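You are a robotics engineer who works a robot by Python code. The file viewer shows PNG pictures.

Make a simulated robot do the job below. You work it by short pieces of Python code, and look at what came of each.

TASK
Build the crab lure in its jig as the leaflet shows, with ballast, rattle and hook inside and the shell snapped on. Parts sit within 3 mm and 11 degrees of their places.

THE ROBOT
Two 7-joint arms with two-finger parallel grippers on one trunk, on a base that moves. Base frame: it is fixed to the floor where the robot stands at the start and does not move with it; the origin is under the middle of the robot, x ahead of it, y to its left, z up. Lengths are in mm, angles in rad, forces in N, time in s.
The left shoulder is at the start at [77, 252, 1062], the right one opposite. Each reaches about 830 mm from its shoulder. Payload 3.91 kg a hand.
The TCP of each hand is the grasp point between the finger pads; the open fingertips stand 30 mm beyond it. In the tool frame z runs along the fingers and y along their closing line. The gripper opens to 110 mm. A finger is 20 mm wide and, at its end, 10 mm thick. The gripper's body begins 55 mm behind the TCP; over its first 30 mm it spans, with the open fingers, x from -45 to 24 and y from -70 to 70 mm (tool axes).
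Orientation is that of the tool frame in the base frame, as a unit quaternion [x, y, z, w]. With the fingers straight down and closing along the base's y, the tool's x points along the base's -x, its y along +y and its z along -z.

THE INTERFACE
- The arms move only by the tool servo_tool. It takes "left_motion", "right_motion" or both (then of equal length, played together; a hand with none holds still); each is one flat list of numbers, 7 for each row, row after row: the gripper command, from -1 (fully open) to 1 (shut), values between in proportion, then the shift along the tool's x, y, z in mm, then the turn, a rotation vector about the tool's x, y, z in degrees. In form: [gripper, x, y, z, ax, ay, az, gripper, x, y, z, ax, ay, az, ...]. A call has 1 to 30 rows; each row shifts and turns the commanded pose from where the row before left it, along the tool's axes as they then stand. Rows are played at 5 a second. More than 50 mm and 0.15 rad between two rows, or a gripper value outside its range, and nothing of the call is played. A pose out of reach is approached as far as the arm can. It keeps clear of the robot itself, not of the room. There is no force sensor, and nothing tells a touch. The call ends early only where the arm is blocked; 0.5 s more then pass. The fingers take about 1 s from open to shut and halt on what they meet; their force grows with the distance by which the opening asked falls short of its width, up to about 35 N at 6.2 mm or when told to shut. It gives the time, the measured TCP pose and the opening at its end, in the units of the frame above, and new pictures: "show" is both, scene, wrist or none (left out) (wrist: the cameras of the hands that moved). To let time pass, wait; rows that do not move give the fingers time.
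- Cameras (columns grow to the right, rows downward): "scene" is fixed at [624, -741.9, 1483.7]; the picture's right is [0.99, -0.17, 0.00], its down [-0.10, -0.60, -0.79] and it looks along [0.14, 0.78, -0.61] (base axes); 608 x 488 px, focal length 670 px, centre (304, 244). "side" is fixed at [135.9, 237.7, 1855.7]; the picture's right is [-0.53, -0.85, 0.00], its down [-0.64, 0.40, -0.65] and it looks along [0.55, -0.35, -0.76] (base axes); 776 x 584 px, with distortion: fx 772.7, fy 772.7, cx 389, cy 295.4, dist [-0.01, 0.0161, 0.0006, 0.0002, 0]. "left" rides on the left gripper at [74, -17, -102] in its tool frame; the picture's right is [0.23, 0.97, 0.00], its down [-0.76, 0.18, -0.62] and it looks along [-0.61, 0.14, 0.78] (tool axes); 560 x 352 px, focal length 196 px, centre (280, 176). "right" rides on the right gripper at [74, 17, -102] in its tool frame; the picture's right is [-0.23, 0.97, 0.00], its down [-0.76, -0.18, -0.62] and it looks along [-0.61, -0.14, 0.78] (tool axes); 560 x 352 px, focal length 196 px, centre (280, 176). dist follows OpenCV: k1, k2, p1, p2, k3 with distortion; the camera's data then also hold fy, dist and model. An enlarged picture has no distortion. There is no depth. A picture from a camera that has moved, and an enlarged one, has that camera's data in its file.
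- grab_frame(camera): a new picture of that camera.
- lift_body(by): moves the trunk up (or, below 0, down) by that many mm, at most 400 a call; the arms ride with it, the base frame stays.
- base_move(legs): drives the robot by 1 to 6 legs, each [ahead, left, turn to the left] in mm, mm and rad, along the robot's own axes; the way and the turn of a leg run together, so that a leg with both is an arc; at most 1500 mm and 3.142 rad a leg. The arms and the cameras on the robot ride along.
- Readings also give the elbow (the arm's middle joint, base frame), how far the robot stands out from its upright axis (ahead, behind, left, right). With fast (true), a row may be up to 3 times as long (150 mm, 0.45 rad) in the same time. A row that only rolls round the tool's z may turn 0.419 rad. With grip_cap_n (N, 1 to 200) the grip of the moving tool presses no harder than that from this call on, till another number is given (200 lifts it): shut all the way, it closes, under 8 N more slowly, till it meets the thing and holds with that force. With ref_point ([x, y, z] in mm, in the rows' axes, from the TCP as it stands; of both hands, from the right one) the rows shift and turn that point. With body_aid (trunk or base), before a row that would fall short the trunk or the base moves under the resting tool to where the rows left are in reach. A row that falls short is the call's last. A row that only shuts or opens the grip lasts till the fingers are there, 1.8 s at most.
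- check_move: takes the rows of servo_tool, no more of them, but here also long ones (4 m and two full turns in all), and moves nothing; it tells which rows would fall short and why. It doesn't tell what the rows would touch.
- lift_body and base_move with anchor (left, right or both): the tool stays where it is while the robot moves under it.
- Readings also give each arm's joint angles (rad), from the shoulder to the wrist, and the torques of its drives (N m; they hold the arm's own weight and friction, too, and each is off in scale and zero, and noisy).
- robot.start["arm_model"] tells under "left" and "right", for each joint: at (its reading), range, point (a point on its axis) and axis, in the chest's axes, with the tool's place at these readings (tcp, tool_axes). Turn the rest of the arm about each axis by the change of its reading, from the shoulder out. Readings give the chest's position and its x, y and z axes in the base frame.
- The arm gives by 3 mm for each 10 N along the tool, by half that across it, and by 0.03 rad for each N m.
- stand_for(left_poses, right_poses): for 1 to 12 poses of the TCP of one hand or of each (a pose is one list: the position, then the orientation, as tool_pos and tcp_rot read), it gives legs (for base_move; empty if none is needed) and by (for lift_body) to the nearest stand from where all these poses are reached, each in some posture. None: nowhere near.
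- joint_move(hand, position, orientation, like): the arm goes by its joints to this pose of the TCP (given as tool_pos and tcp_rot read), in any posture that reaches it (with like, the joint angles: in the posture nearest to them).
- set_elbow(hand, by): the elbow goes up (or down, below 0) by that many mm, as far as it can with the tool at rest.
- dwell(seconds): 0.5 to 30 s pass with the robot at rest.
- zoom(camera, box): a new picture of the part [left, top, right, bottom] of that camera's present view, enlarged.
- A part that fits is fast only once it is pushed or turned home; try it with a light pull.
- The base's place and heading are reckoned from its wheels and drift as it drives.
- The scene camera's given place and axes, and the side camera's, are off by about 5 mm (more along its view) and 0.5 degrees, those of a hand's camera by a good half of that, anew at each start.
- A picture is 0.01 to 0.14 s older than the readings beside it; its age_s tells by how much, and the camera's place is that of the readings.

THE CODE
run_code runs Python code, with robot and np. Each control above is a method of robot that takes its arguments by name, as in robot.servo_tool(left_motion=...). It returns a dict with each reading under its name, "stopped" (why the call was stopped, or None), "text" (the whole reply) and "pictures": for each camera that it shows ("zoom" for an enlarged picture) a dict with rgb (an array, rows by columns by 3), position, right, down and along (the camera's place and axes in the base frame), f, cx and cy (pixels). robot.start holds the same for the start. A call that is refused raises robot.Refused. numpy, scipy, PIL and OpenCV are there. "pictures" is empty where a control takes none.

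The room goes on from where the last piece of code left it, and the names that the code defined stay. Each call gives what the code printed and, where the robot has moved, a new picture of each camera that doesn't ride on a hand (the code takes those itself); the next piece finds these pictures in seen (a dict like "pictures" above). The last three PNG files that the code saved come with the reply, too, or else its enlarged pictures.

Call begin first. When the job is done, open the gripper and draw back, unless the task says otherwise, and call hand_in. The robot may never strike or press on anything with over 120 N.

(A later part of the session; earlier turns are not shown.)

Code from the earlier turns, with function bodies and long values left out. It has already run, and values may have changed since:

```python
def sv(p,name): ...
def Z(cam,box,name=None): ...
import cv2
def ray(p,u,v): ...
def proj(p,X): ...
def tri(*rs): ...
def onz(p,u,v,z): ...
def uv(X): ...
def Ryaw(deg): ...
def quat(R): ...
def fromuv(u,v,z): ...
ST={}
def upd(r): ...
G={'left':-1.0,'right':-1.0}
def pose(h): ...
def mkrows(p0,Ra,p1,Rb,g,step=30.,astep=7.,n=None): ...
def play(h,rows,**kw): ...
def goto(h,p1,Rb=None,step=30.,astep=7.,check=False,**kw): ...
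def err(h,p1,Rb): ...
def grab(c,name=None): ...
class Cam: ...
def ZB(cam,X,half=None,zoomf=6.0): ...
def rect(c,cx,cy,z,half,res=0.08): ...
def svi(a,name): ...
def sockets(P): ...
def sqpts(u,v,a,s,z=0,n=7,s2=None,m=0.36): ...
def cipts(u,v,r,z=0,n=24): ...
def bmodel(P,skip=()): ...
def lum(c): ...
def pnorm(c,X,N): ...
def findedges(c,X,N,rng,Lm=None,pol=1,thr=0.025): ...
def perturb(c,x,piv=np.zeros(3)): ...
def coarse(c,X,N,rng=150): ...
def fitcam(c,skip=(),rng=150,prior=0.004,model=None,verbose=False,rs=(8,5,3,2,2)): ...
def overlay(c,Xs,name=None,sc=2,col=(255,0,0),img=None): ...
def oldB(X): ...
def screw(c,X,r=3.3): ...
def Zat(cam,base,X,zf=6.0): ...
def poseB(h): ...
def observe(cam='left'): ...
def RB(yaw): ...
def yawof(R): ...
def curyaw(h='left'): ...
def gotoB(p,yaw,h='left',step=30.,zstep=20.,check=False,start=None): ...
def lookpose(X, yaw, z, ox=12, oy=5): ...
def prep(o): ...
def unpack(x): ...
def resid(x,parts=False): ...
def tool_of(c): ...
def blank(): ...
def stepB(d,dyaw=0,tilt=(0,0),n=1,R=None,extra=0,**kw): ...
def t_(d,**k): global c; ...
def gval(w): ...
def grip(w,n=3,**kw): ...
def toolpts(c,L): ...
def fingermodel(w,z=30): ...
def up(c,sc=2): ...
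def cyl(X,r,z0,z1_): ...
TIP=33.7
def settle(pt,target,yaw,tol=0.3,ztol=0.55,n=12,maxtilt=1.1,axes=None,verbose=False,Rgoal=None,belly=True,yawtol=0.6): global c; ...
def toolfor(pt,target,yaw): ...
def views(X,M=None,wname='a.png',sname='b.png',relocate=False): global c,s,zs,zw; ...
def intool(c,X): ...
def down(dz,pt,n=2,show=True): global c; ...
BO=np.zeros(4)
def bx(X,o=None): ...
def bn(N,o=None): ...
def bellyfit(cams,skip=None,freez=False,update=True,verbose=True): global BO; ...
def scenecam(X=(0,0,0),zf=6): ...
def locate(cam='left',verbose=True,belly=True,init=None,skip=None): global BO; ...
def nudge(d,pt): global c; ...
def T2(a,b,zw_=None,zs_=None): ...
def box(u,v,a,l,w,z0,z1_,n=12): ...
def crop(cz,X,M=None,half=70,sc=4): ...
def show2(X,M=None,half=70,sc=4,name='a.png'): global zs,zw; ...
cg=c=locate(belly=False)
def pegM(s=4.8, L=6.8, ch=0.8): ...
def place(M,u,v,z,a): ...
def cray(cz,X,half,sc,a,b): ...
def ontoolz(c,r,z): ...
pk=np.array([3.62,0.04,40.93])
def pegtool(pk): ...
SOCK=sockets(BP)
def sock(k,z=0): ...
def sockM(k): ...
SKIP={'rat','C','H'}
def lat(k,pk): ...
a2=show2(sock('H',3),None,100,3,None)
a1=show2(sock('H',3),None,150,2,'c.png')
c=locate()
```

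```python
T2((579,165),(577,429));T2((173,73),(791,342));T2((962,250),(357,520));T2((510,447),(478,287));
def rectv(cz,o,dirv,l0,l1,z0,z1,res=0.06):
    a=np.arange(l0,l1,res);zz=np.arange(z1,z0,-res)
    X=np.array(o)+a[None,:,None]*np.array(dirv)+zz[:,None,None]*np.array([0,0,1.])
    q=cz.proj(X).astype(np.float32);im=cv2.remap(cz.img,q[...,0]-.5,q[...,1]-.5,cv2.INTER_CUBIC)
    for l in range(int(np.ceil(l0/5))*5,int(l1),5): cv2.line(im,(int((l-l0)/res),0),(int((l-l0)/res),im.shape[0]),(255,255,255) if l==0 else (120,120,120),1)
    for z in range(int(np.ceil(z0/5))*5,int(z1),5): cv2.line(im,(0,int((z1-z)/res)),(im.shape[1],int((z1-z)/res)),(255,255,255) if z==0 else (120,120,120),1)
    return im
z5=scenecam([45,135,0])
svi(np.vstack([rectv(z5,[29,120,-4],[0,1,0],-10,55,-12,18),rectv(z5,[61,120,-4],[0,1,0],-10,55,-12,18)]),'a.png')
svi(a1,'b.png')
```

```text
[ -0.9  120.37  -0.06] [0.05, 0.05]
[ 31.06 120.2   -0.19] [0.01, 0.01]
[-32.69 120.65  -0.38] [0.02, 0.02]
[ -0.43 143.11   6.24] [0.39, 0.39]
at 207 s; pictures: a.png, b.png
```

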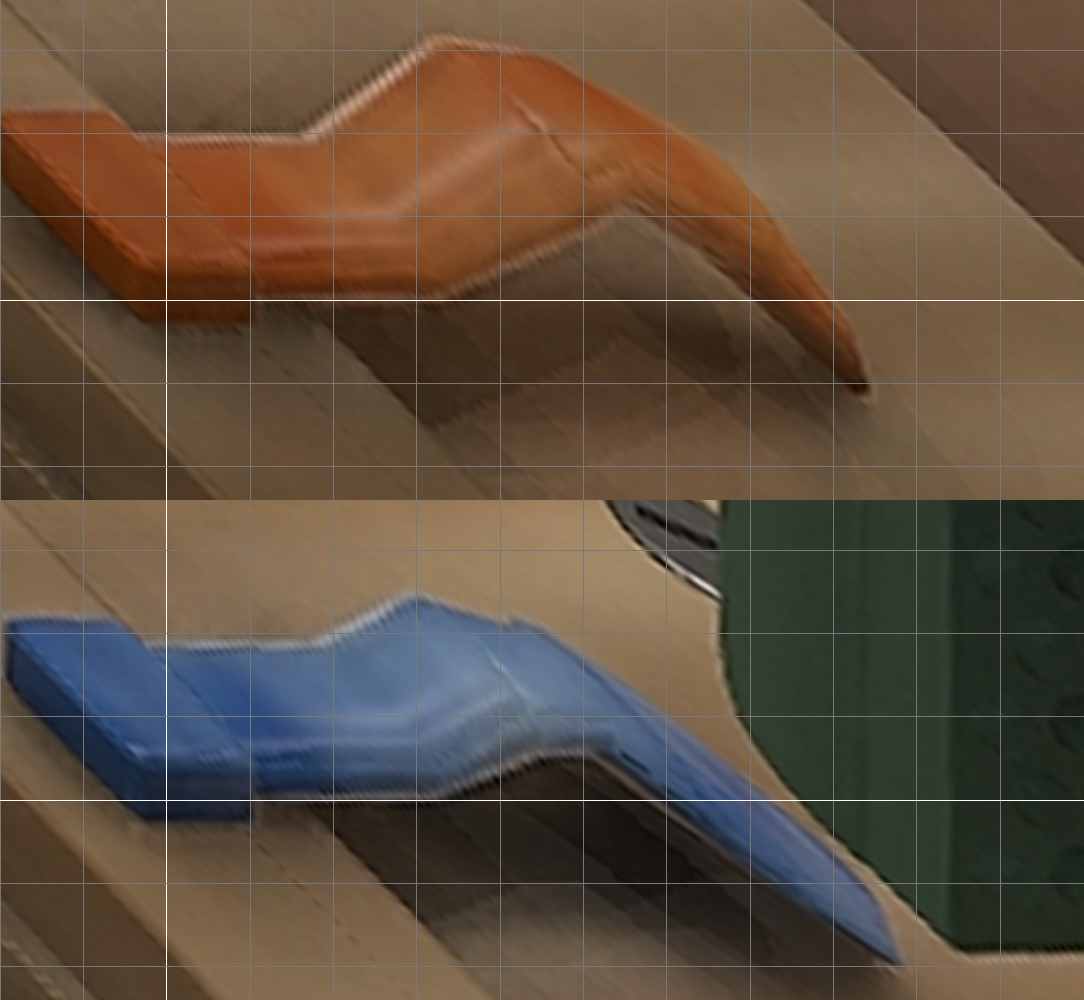

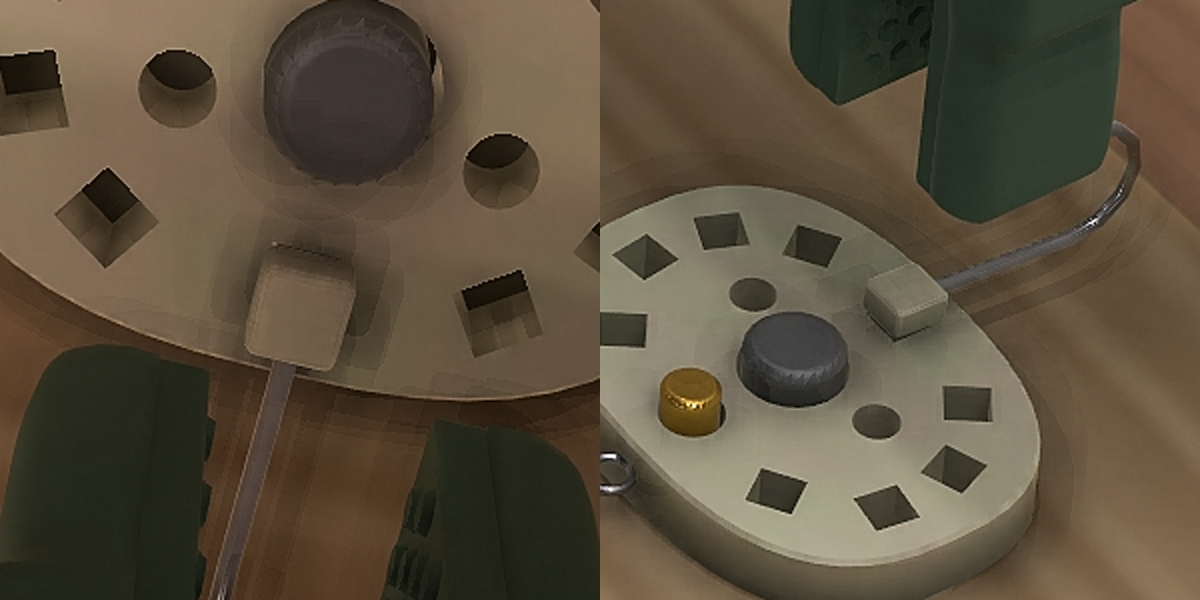

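```python
X0=6.0
def hipM(): return box(0.3,0,0,7.0,6.6,0,3.9)
def approach(u,v,yaw,op=15,tipz=1.3,x0=None,hover=26):
    pt=np.array([X0 if x0 is None else x0,0,TIP]);hk=np.array([u,v,-4.0])
    grip(op,2)
    gotoB(toolfor(pt,hk+[0,0,hover],yaw),yaw)
    settle(pt,hk+[0,0,12],yaw,tol=.8,maxtilt=.5,belly=False)
    stepB([0,0,-9],R=c.Rt,n=3,extra=1)
    settle(pt,hk+[0,0,tipz],yaw,tol=.3,axes=(.5,1),maxtilt=.5,ztol=.5,belly=False,n=16)
    return show2(hk+[0,0,3],place(hipM(),u,v,-4,yaw),100,3,None)
def take(u,v,yaw,cap=20):
    global c,cg,pk
    grip(10,2);print('w',grip(0,4,grip_cap_n=cap))
    cg=c=locate(belly=False);pk=intool(cg,[u,v,-10.0]);pk[1]=0.03;print('pk',pk)
    a1=show2([u,v,-1],place(hipM(),u,v,-4,yaw),100,3,None)
    stepB([0,0,7],R=c.Rt,n=4,extra=1);stepB([0,0,23],R=c.Rt,n=3,extra=2);c=locate(belly=False);print('w',ST['left_gripper_width'])
    a2=show2(toolpts(c,pk),toolpts(c,pegtool(pk)),100,3,None)
    return a1,a2
a0=approach(31,120,90);svi(a0,'a.png')
```

```text
settled after 2 err [ 0.46 -0.19  0.44] rot [-0.18  0.06  0.21] scr 4 0.07 edges 0
settled after 6 err [-0.26 -0.01  0.2 ] rot [-0.5  -0.49  0.25] scr 4 0.09 edges 0
at 218 s; pictures: scene, side, a.png
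```

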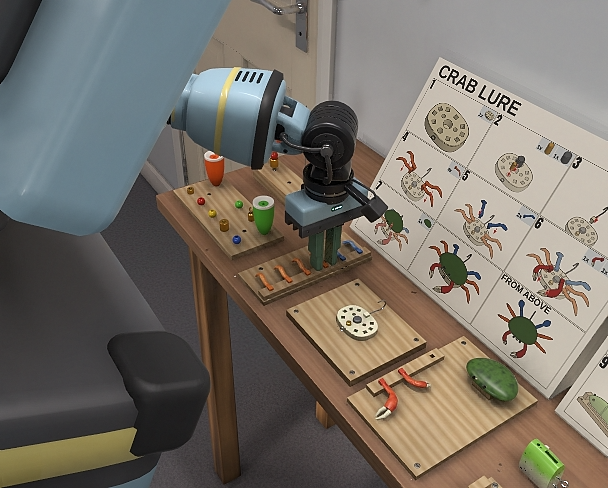

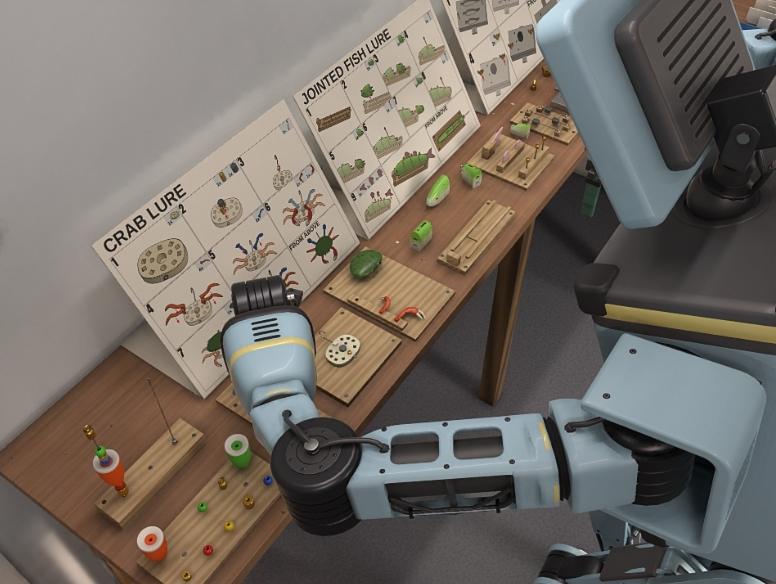

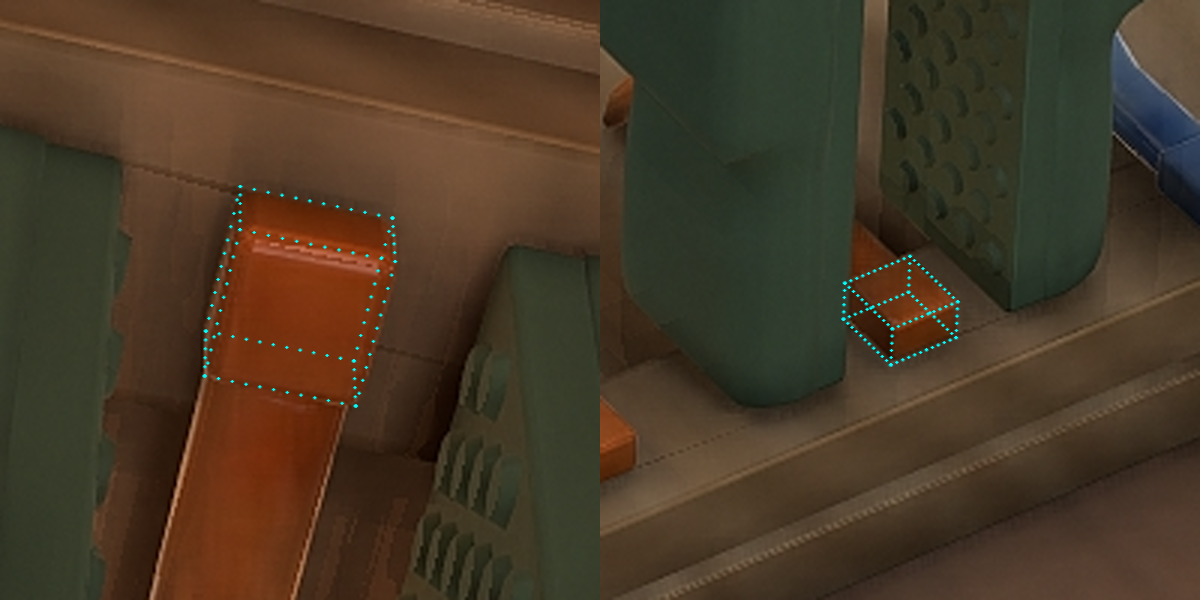

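```python
a1,a2=take(31,120,90);svi(np.vstack([a1,a2]),'a.png')
```

```text
w 5.9
tool [ 31.54 125.73  30.88] yaw 89.75 tilt [0.5  0.48] | read [ 30.46 125.33  30.68] | scr 4 0.05 edges 0 BO [ 0.22 -0.39 -1.04  0.  ]
pk [ 6.09  0.03 40.83]
tool [ 30.68 125.23  60.37] yaw 89.78 tilt [0.49 0.5 ] | read [ 30.3  125.17  60.98] | scr 4 0.12 edges 0 BO [ 0.22 -0.39 -1.04  0.  ]
w 5.9
at 222 s; pictures: scene, side, a.png
```

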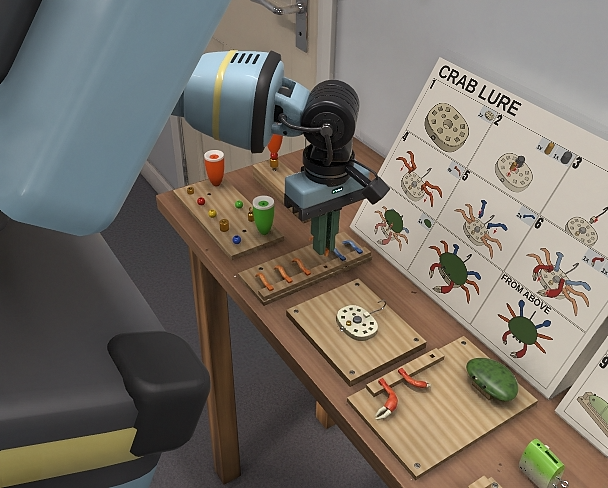

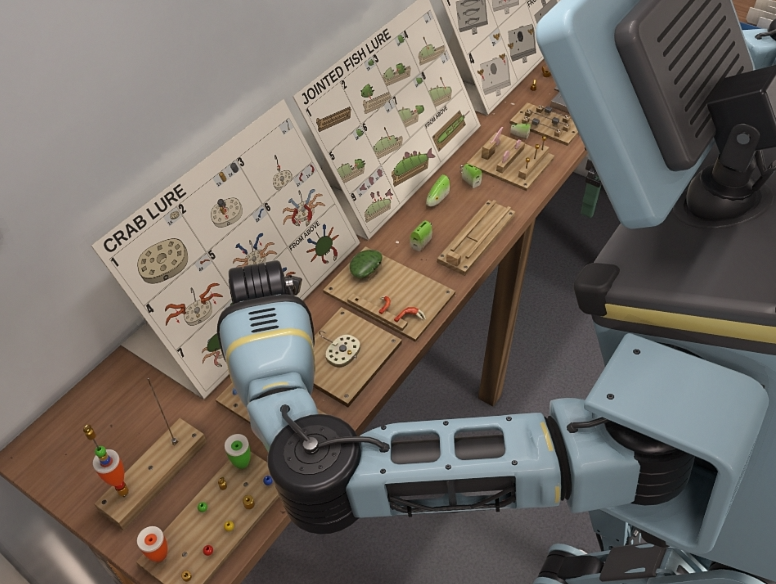

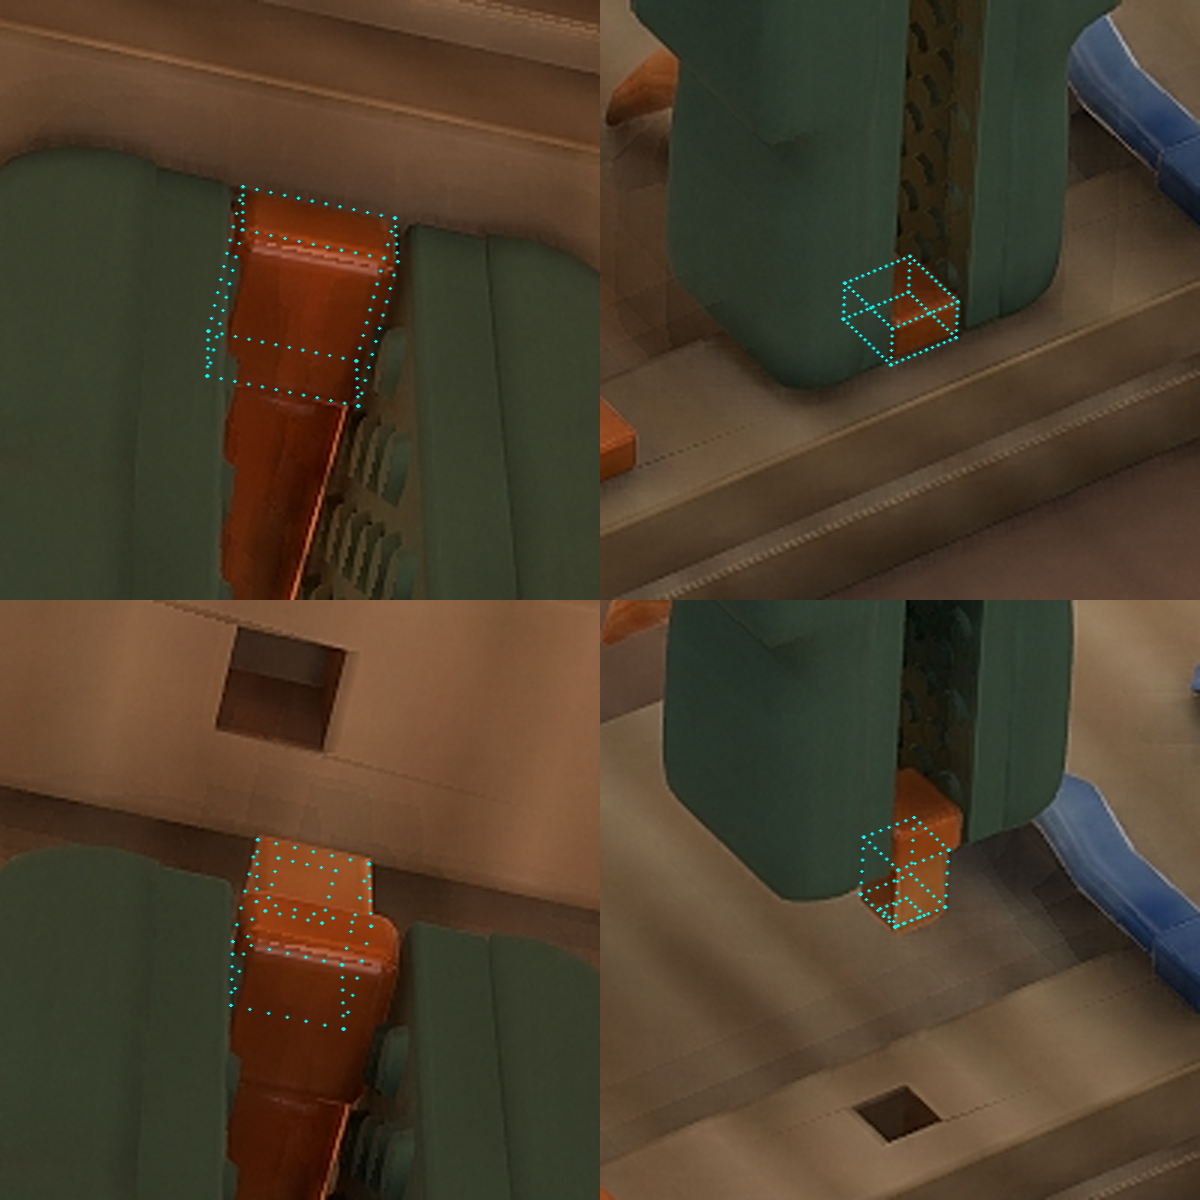

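```python
def syaw(k):
    a=SOCK[k][2]+BO[2]
    return a+360 if a<-50 else a
def hover(k,yaw=None,via=None):
    global c
    y=syaw(k) if yaw is None else yaw
    p=poseB('left')[0];
    if p[2]<76: stepB([0,0,78-p[2]],n=2)
    if via is not None: gotoB(*via)
    gotoB(toolfor(pk,sock(k,32),y),y)
    c=locate()
    y=syaw(k) if yaw is None else yaw
    settle(pk,sock(k,12),y,tol=.8,maxtilt=.5)
    settle(pk,sock(k,3),y,tol=.3,maxtilt=.6,n=14)
    print('BO',BO,'j7',ST['left_joint angles'][6])
    return show2(sock(k,3),np.vstack([toolpts(c,pegtool(pk)),sockM(k)]),100,3,None)
def insert(k,depth):
    """lower till the peg's reference point is depth below the belly's top"""
    SKIP.add(k)
    X=toolpts(c,pk);X=down(X[2]+1.2,pk);print(lat(k,pk))
    for i in range(3):
        if X[2]<-0.3: break
        X=nudge(np.r_[lat(k,pk),-0.3],pk)
    if X[2]>-0.3: print('NOT IN');return X
    for i in range(4):
        if X[2]<-depth+0.55: break
        X=down(min(3,X[2]+depth),pk);print(lat(k,pk))
    return X
svi(hover('L3'),'a.png')
```

```text
tool [10.64 28.09 72.11] yaw 67.34 tilt [0.29 0.27] | read [10.39 27.76 71.84] | scr 1 0.05 edges 251 BO [ 0.22 -0.39 -1.04  0.  ]
settled after 1 err [-0.13  0.62 -0.08] rot [-0.13 -0.23 -0.28] scr 1 0.02 edges 241
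settled after 3 err [ 0.22 -0.18  0.01] rot [-0.23 -0.11 -0.28] scr 1 0.01 edges 213
BO [ 0.22 -0.39 -1.04  0.  ] j7 -1.004
at 228 s; pictures: scene, side, a.png
```

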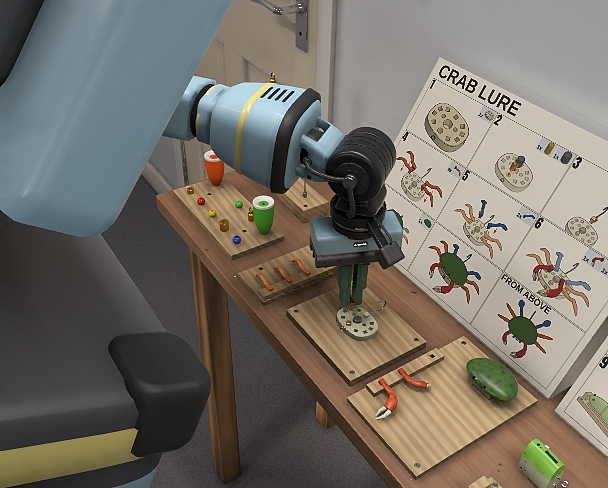

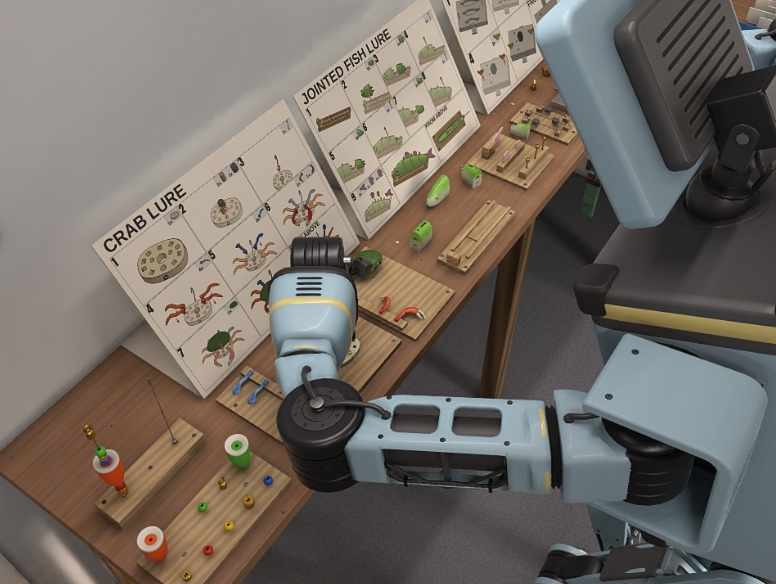

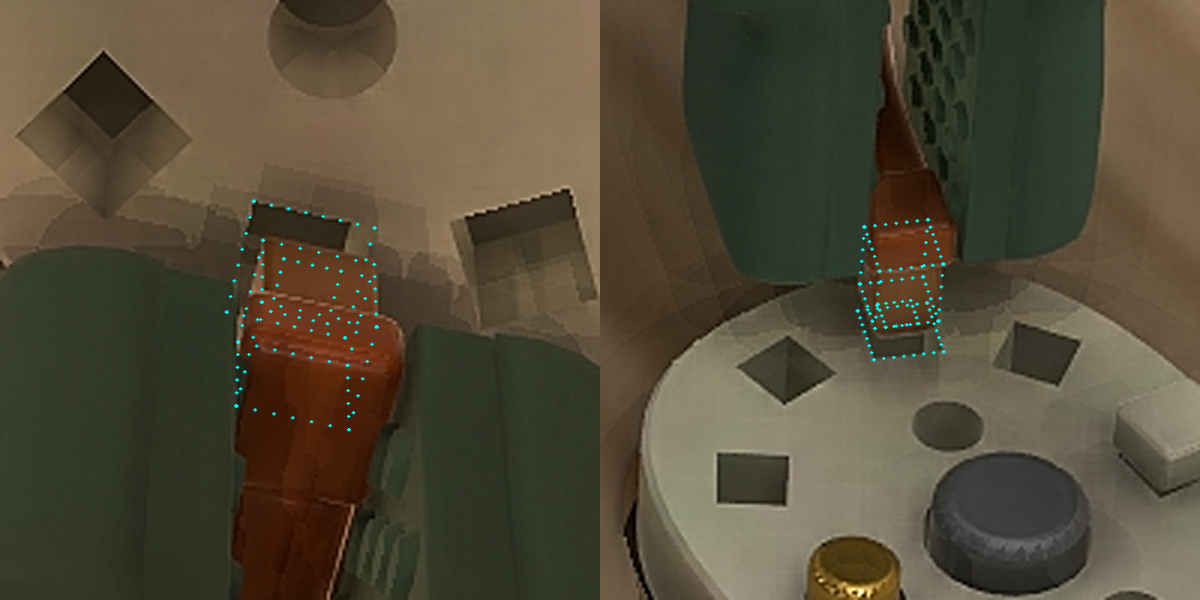

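```python
_locate=locate
TRACK=True
def locate(cam='left',verbose=True,belly=True,init=None,skip=None):
    if belly and TRACK and np.linalg.norm(poseB('left')[0][:2])<60: bellyfit([scenecam()],verbose=False)
    return _locate(cam,verbose,belly,init,skip)
X=insert('L3',6.3)
a1=show2(sock('L3',3),None,100,3,None)
def release(w=9.5):
    global c
    grip(w,4);c=locate(verbose=False);stepB([0,0,6],R=c.Rt,n=3);stepB([0,0,26],R=c.Rt,n=3,extra=2);c=locate()
if X[2]<-5: release(11)
a2=show2(sock('L3',3),None,150,2,None);svi(np.vstack([a1,a2]),'a.png')
```

```text
down 4.186853915327885 pt [ 6.72 22.87 -1.08] tipz 6.07 tilt [0.26 0.14] yaw 67.2 w 5.9 tq [16.95, -0.71, 7.11, 0.38] 1 186
[-0.23 -0.12]
down 3 pt [ 6.49 22.72 -4.82] tipz 2.33 tilt [0.26 0.15] yaw 67.2 w 5.9 tq [17.06, 0.7, 6.38, 0.79] 2 175
[-0.01  0.04]
down 1.4803472174515049 pt [ 6.55 22.77 -5.69] tipz 1.47 tilt [0.27 0.13] yaw 67.2 w 5.9 tq [16.58, 0.06, 6.29, 0.04] 1 179
[-0.08 -0.01]
down 0.6146442807646251 pt [ 6.56 22.68 -5.63] tipz 1.53 tilt [0.28 0.1 ] yaw 67.2 w 5.9 tq [16.83, 0.35, 6.17, 0.09] 1 181
[-0.08  0.08]
down 0.6725096691252359 pt [ 5.76 23.21 -5.55] tipz 1.59 tilt [0.21 0.11] yaw 67.2 w 5.9 tq [16.72, -0.05, 5.81, -0.36] 2 185
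[ 0.14 -0.27]
tool [ 8.45 28.29 66.31] yaw 67.27 tilt [0.26 0.12] | read [ 7.65 28.73 65.34] | scr 1 0.06 edges 231 BO [-0.16  0.46 -0.17  0.  ]
at 236 s; pictures: scene, side, a.png
```

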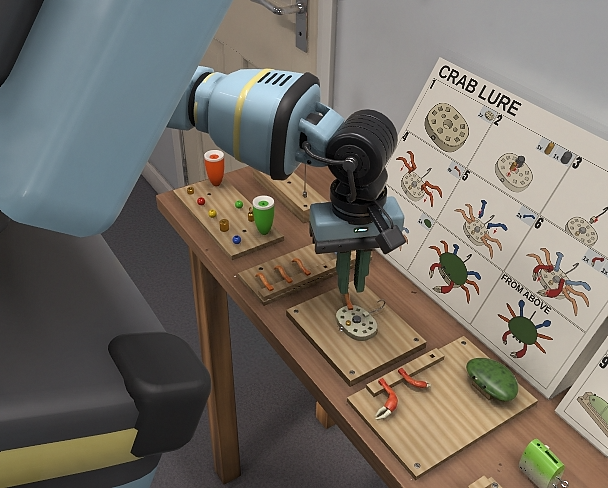

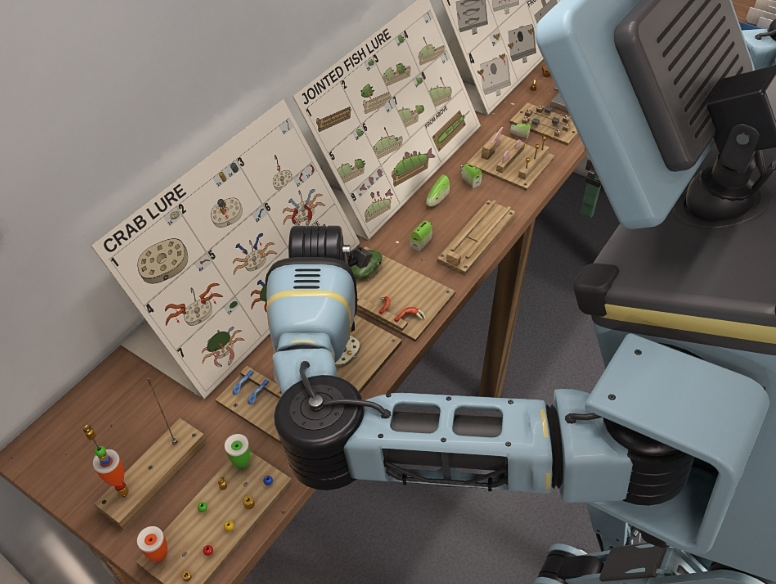

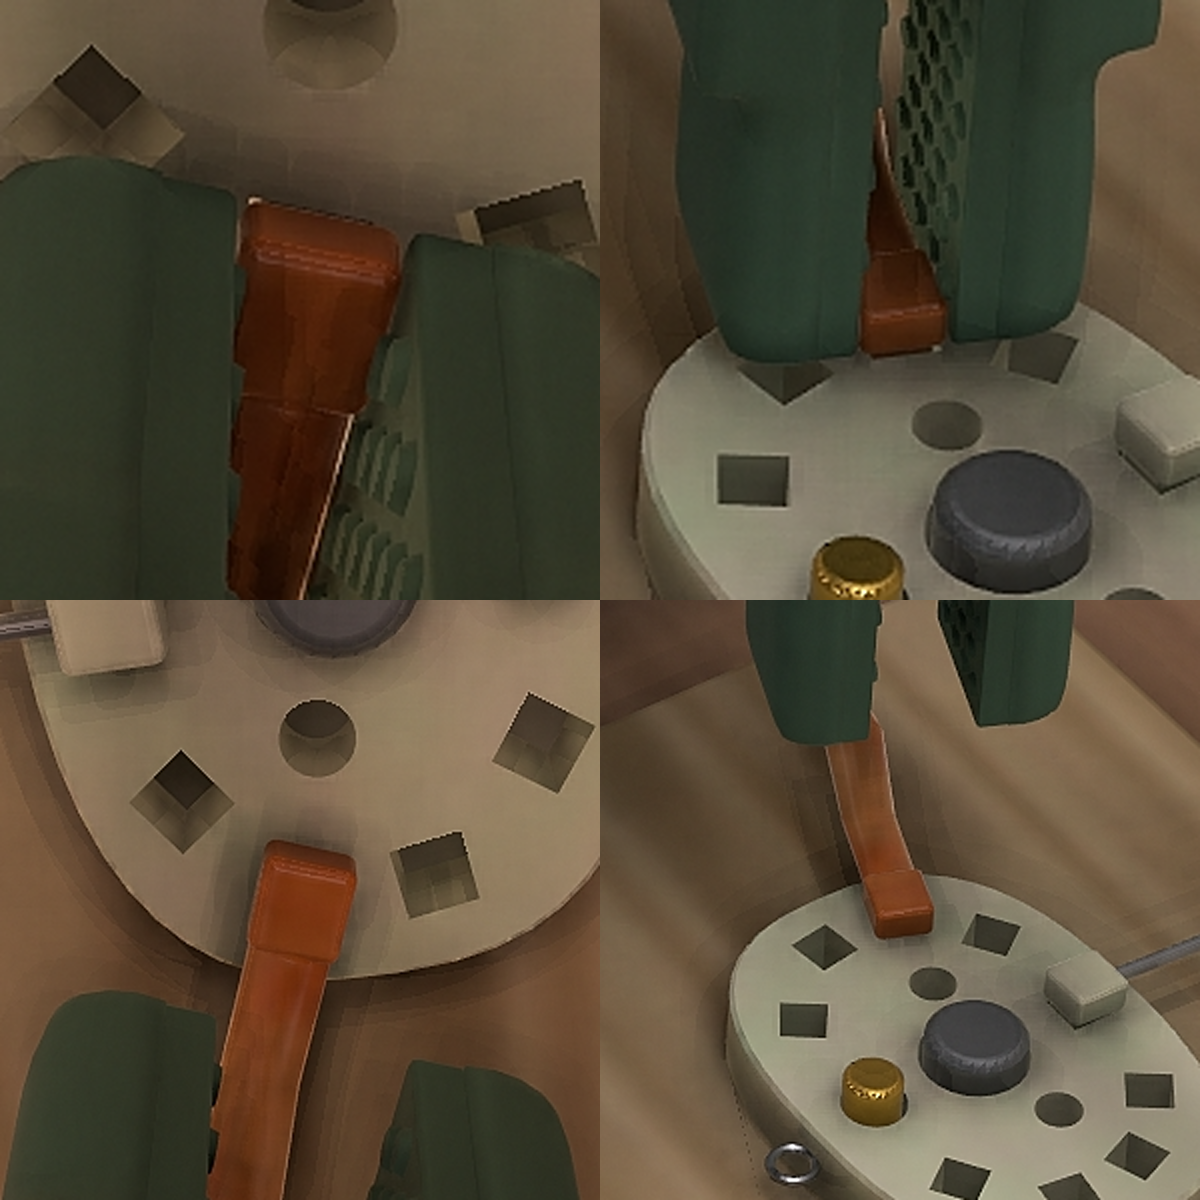

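```python
stepB([0,0,12],n=1)
a0=approach(-1,120,90,tipz=1.4);a1,a2=take(-1,120,90)
a3=hover('L2');svi(np.vstack([a2,a3]),'a.png')
```

```text
settled after 1 err [-0.6  -0.19 -0.2 ] rot [-0.1   0.1   0.08] scr 3 0.00 edges 0
settled after 6 err [-0.28  0.08 -0.15] rot [ 0.1  -0.19  0.03] scr 3 0.04 edges 0
w 6.0
tool [ -0.54 125.71  31.26] yaw 89.97 tilt [-0.06  0.17] | read [ -0.74 125.75  31.2 ] | scr 3 0.11 edges 0 BO [-0.16  0.46 -0.18  0.  ]
pk [ 5.67  0.03 41.27]
tool [ -0.6  125.27  60.95] yaw 89.96 tilt [0.24 0.54] | read [ -0.42 125.17  60.7 ] | scr 3 0.06 edges 0 BO [-0.16  0.46 -0.18  0.  ]
w 6.0
tool [-3.48 28.56 74.76] yaw 97.81 tilt [-0.   -0.06] | read [-3.49 29.41 75.45] | scr 2 0.06 edges 244 BO [-0.16  0.46 -0.17  0.  ]
settled after 2 err [0.72 0.1  0.06] rot [0.45 0.55 0.14] scr 2 0.03 edges 225
settled after 2 err [-0.14  0.01  0.5 ] rot [-0.  -0.1  0.1] scr 2 0.06 edges 211
BO [-0.16  0.46 -0.18  0.  ] j7 -0.438
at 257 s; pictures: scene, side, a.png
```

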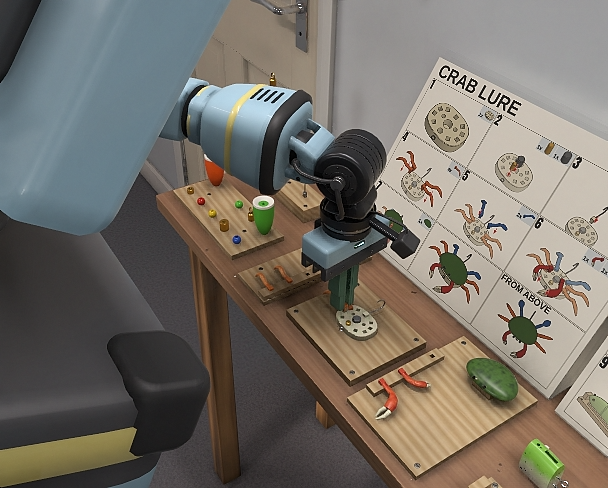

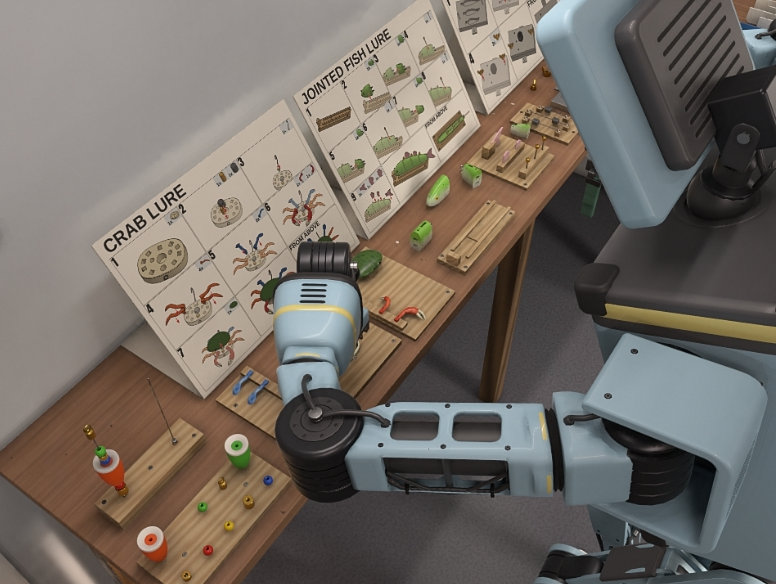

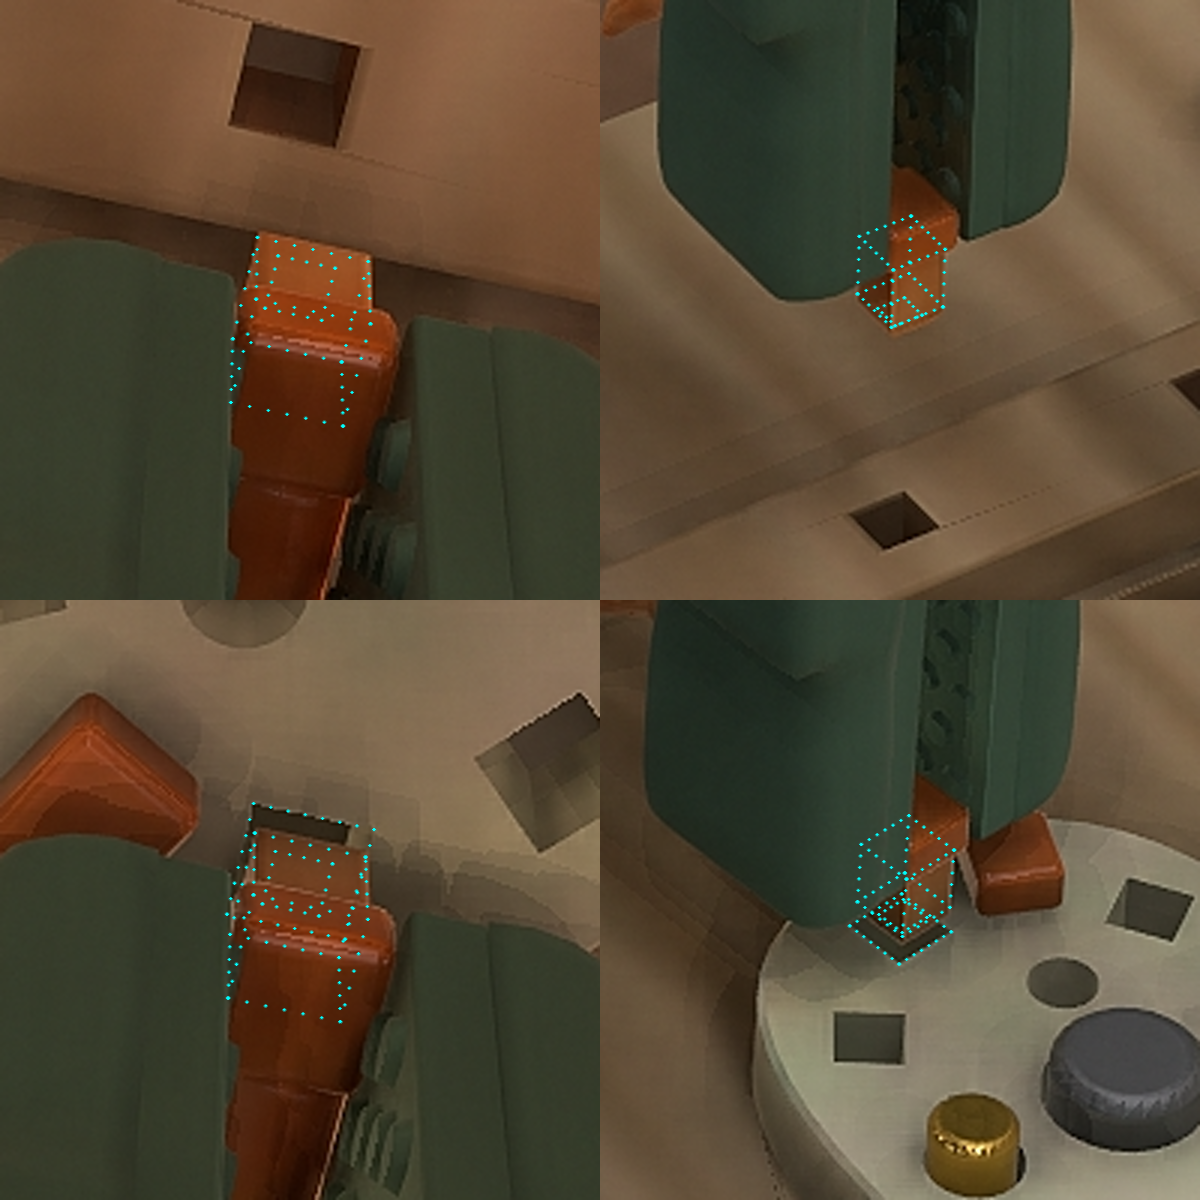

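```python
def seatM(k,hook=False):
    u,v,a=SOCK[k];return bx(place(hipM(),u,v,0,a))
X=insert('L2',pk[2]-TIP-4.4)
a1=show2(sock('L2',3),None,100,3,None)
if X[2]<-2:
    grip(9.5,5);c=locate();a1=np.vstack([a1,show2(sock('L2',3),seatM('L2'),100,3,None)])
svi(a1,'a.png')
```

```text
down 3.699183725024935 pt [-3.9  23.98  0.04] tipz 7.61 tilt [0.02 0.15] yaw 97.7 w 6.0 tq [16.69, -0.08, 6.41, 0.2] 2 195
[-0.19 -0.02]
nudge [-0.19 -0.02 -0.3 ] pt [-3.9  23.95 -0.98] BO [-0.16  0.46 -0.17  0.  ] tq [16.76, 0.0, 6.49, -0.01]
down 2.1855531181834973 pt [-4.03 23.78 -2.36] tipz 5.21 tilt [-0.02  0.09] yaw 97.7 w 6.0 tq [16.19, 0.51, 5.94, 0.13] 2 198
[-0.05  0.16]
down 0.8063854322529576 pt [-4.25 23.66 -2.41] tipz 5.15 tilt [-0.05  0.05] yaw 97.7 w 6.0 tq [15.88, 0.54, 5.83, -0.12] 2 197
[-0.09  0.14]
down 0.7571070968906835 pt [-4.08 23.8  -2.53] tipz 5.02 tilt [-0.12  0.04] yaw 97.7 w 6.0 tq [14.25, 0.9, 4.65, -0.17] 2 196
[-0.1   0.13]
down 0.6340396738799807 pt [-4.32 23.54 -2.63] tipz 4.93 tilt [-0.13  0.04] yaw 97.7 w 6.0 tq [14.19, 0.32, 4.82, -0.29] 2 195
[-0.11  0.12]
tool [-3.85 29.43 38.79] yaw 98.04 tilt [-0.06  0.21] | read [-3.64 30.14 37.95] | scr 2 0.22 edges 194 BO [-0.34  0.46 -0.8   0.  ]
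at 265 s; pictures: scene, side, a.png
```

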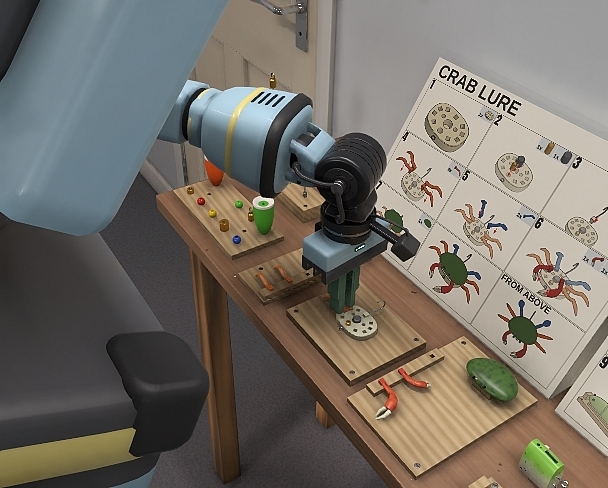

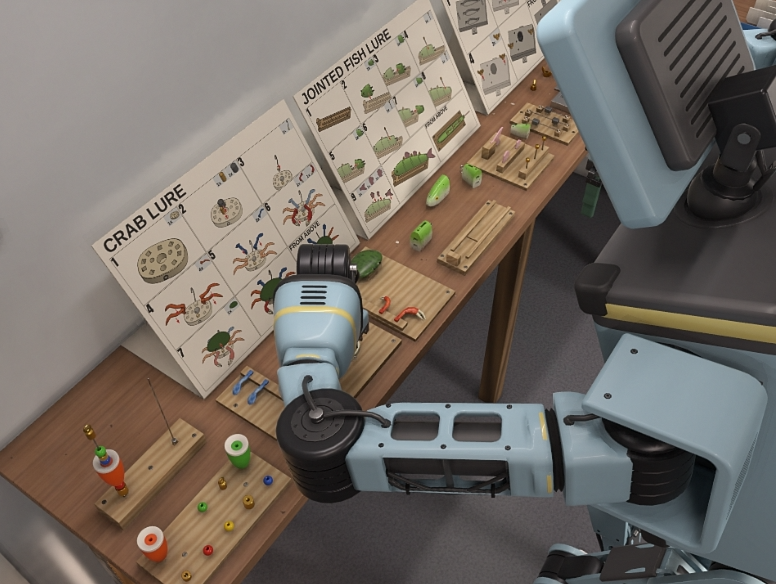

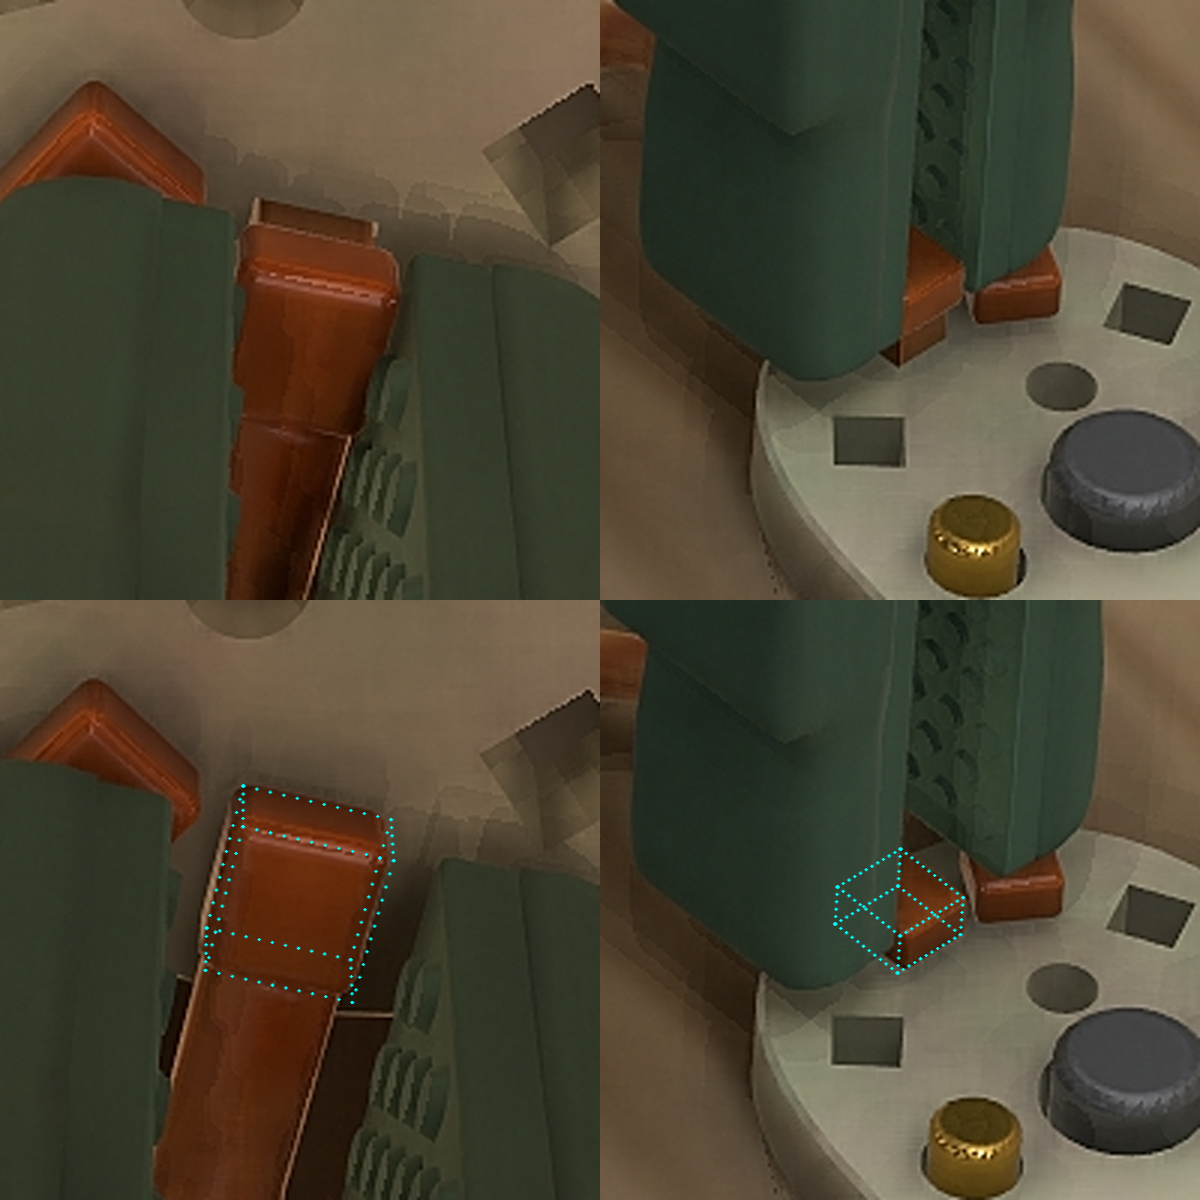

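```python
stepB([0,0,8],R=c.Rt,n=3);stepB([0,0,34],R=c.Rt,n=3,extra=2);c=locate()
M=np.vstack([seatM('L2'),seatM('L3')]);show2([0,20,3],M,150,2)
def chk(wps):
    p0,Ra=poseB('left');y0=curyaw();rows=[]
    for p,y in wps:
        n=int(max(1,np.ceil(abs(y-y0)/60)));pa=p0.copy()
        for i in range(1,n+1):
            pn=pa+(np.array(p)-pa)*i/n;Rn=RB(y0+(y-y0)*i/n);rows+=mkrows(p0,Ra,pn,Rn,G['left'],n=1);p0,Ra=pn,Rn
        y0=y
    print(robot.check_move(left_motion=[x for r_ in rows for x in r_])['text'])
chk([(toolfor(pk,sock('R3',32),292),292),(toolfor(pk,sock('R3',-6),293),293)])
print(ST['left_joint angles'],ST['left_elbow'])
```

```text
tool [-4.27 29.51 77.98] yaw 98.05 tilt [-0.05  0.3 ] | read [-4.92 30.14 77.85] | scr 2 0.03 edges 216 BO [-0.38  0.38 -0.76  0.  ]
every row is in reach
[1.862, 0.607, -1.562, 1.609, -1.676, 1.511, -0.429] [537.6, 62.8, 1125.8]
at 267 s; pictures: scene, side, a.png
```

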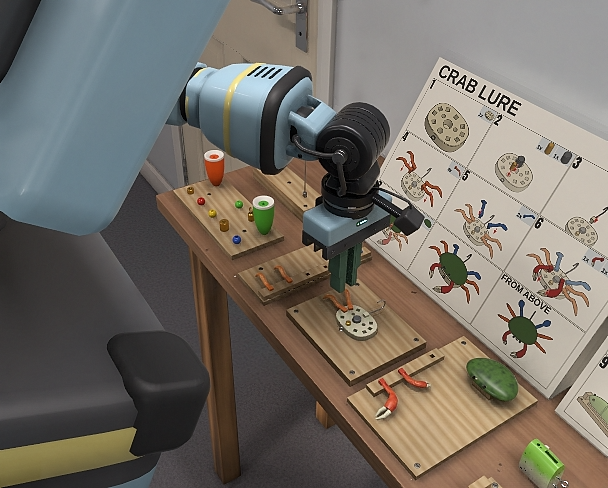

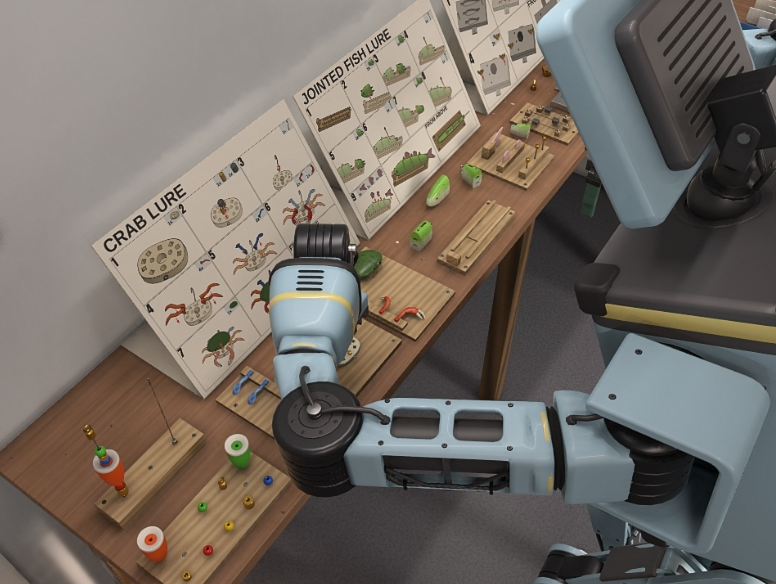

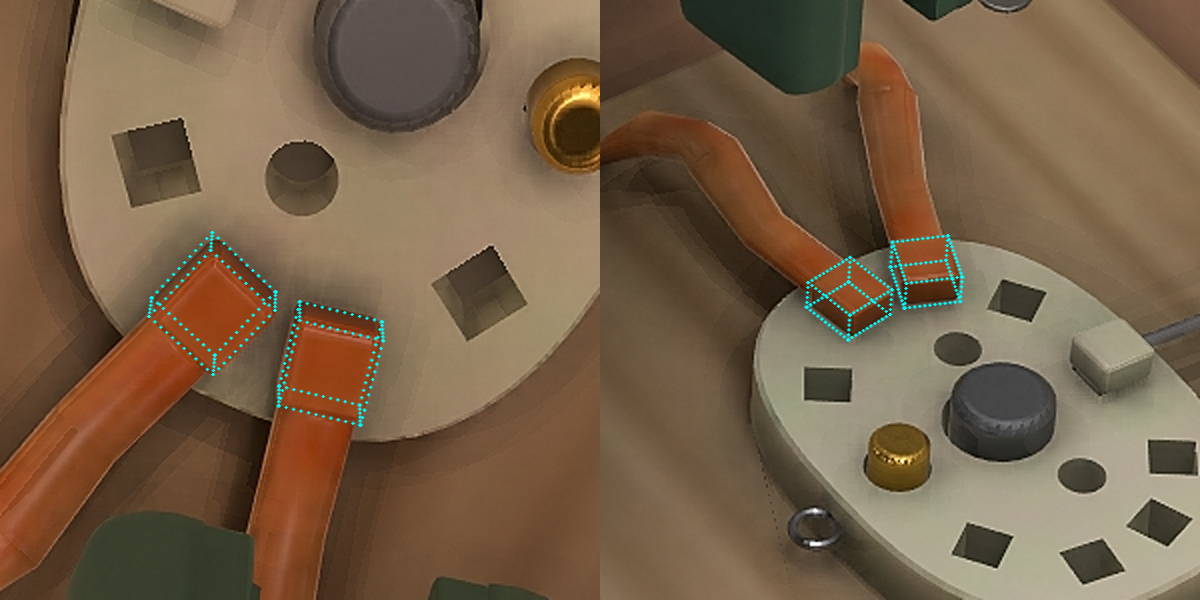

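```python
a0=approach(-33,120,90,tipz=1.4);a1,a2=take(-33,120,90)
a3=hover('R3',via=([0,20,85],180));svi(np.vstack([a2,a3]),'a.png');print(ST['left_joint angles'],ST['left_elbow'])
```

```text
settled after 5 err [ 0.15 -0.02  0.39] rot [-0.67 -0.36  0.09] scr 3 0.05 edges 0
settled after 4 err [ 0.16  0.36 -0.18] rot [ 0.21 -0.41  0.08] scr 3 0.05 edges 0
w 6.0
tool [-32.76 125.85  31.25] yaw 89.93 tilt [-0.21  0.4 ] | read [-33.06 125.35  30.51] | scr 3 0.02 edges 0 BO [-0.38  0.38 -0.76  0.  ]
pk [ 5.7   0.03 41.27]
tool [-32.77 124.55  61.1 ] yaw 89.91 tilt [-0.2   0.38] | read [-33.28 124.02  60.41] | scr 3 0.02 edges 0 BO [-0.38  0.38 -0.76  0.  ]
w 6.0
tool [  7.77 -26.41  72.82] yaw 291.37 tilt [-0.11 -0.05] | read [  8.17 -27.5   72.91] | scr 2 0.02 edges 210 BO [-0.38  0.37 -0.76  0.  ]
settled after 2 err [ 0.58  0.26 -0.05] rot [ 0.26  0.21 -0.02] scr 2 0.04 edges 204
settled after 9 err [-0.    0.14  0.54] rot [-0.4   0.14 -0.01] scr 2 0.04 edges 167
BO [-0.38  0.37 -0.77  0.  ] j7 2.974
[1.738, 0.433, -1.47, 1.475, -1.808, 1.545, 2.974] [571.8, 23.0, 1085.2]
at 301 s; pictures: scene, side, a.png
```

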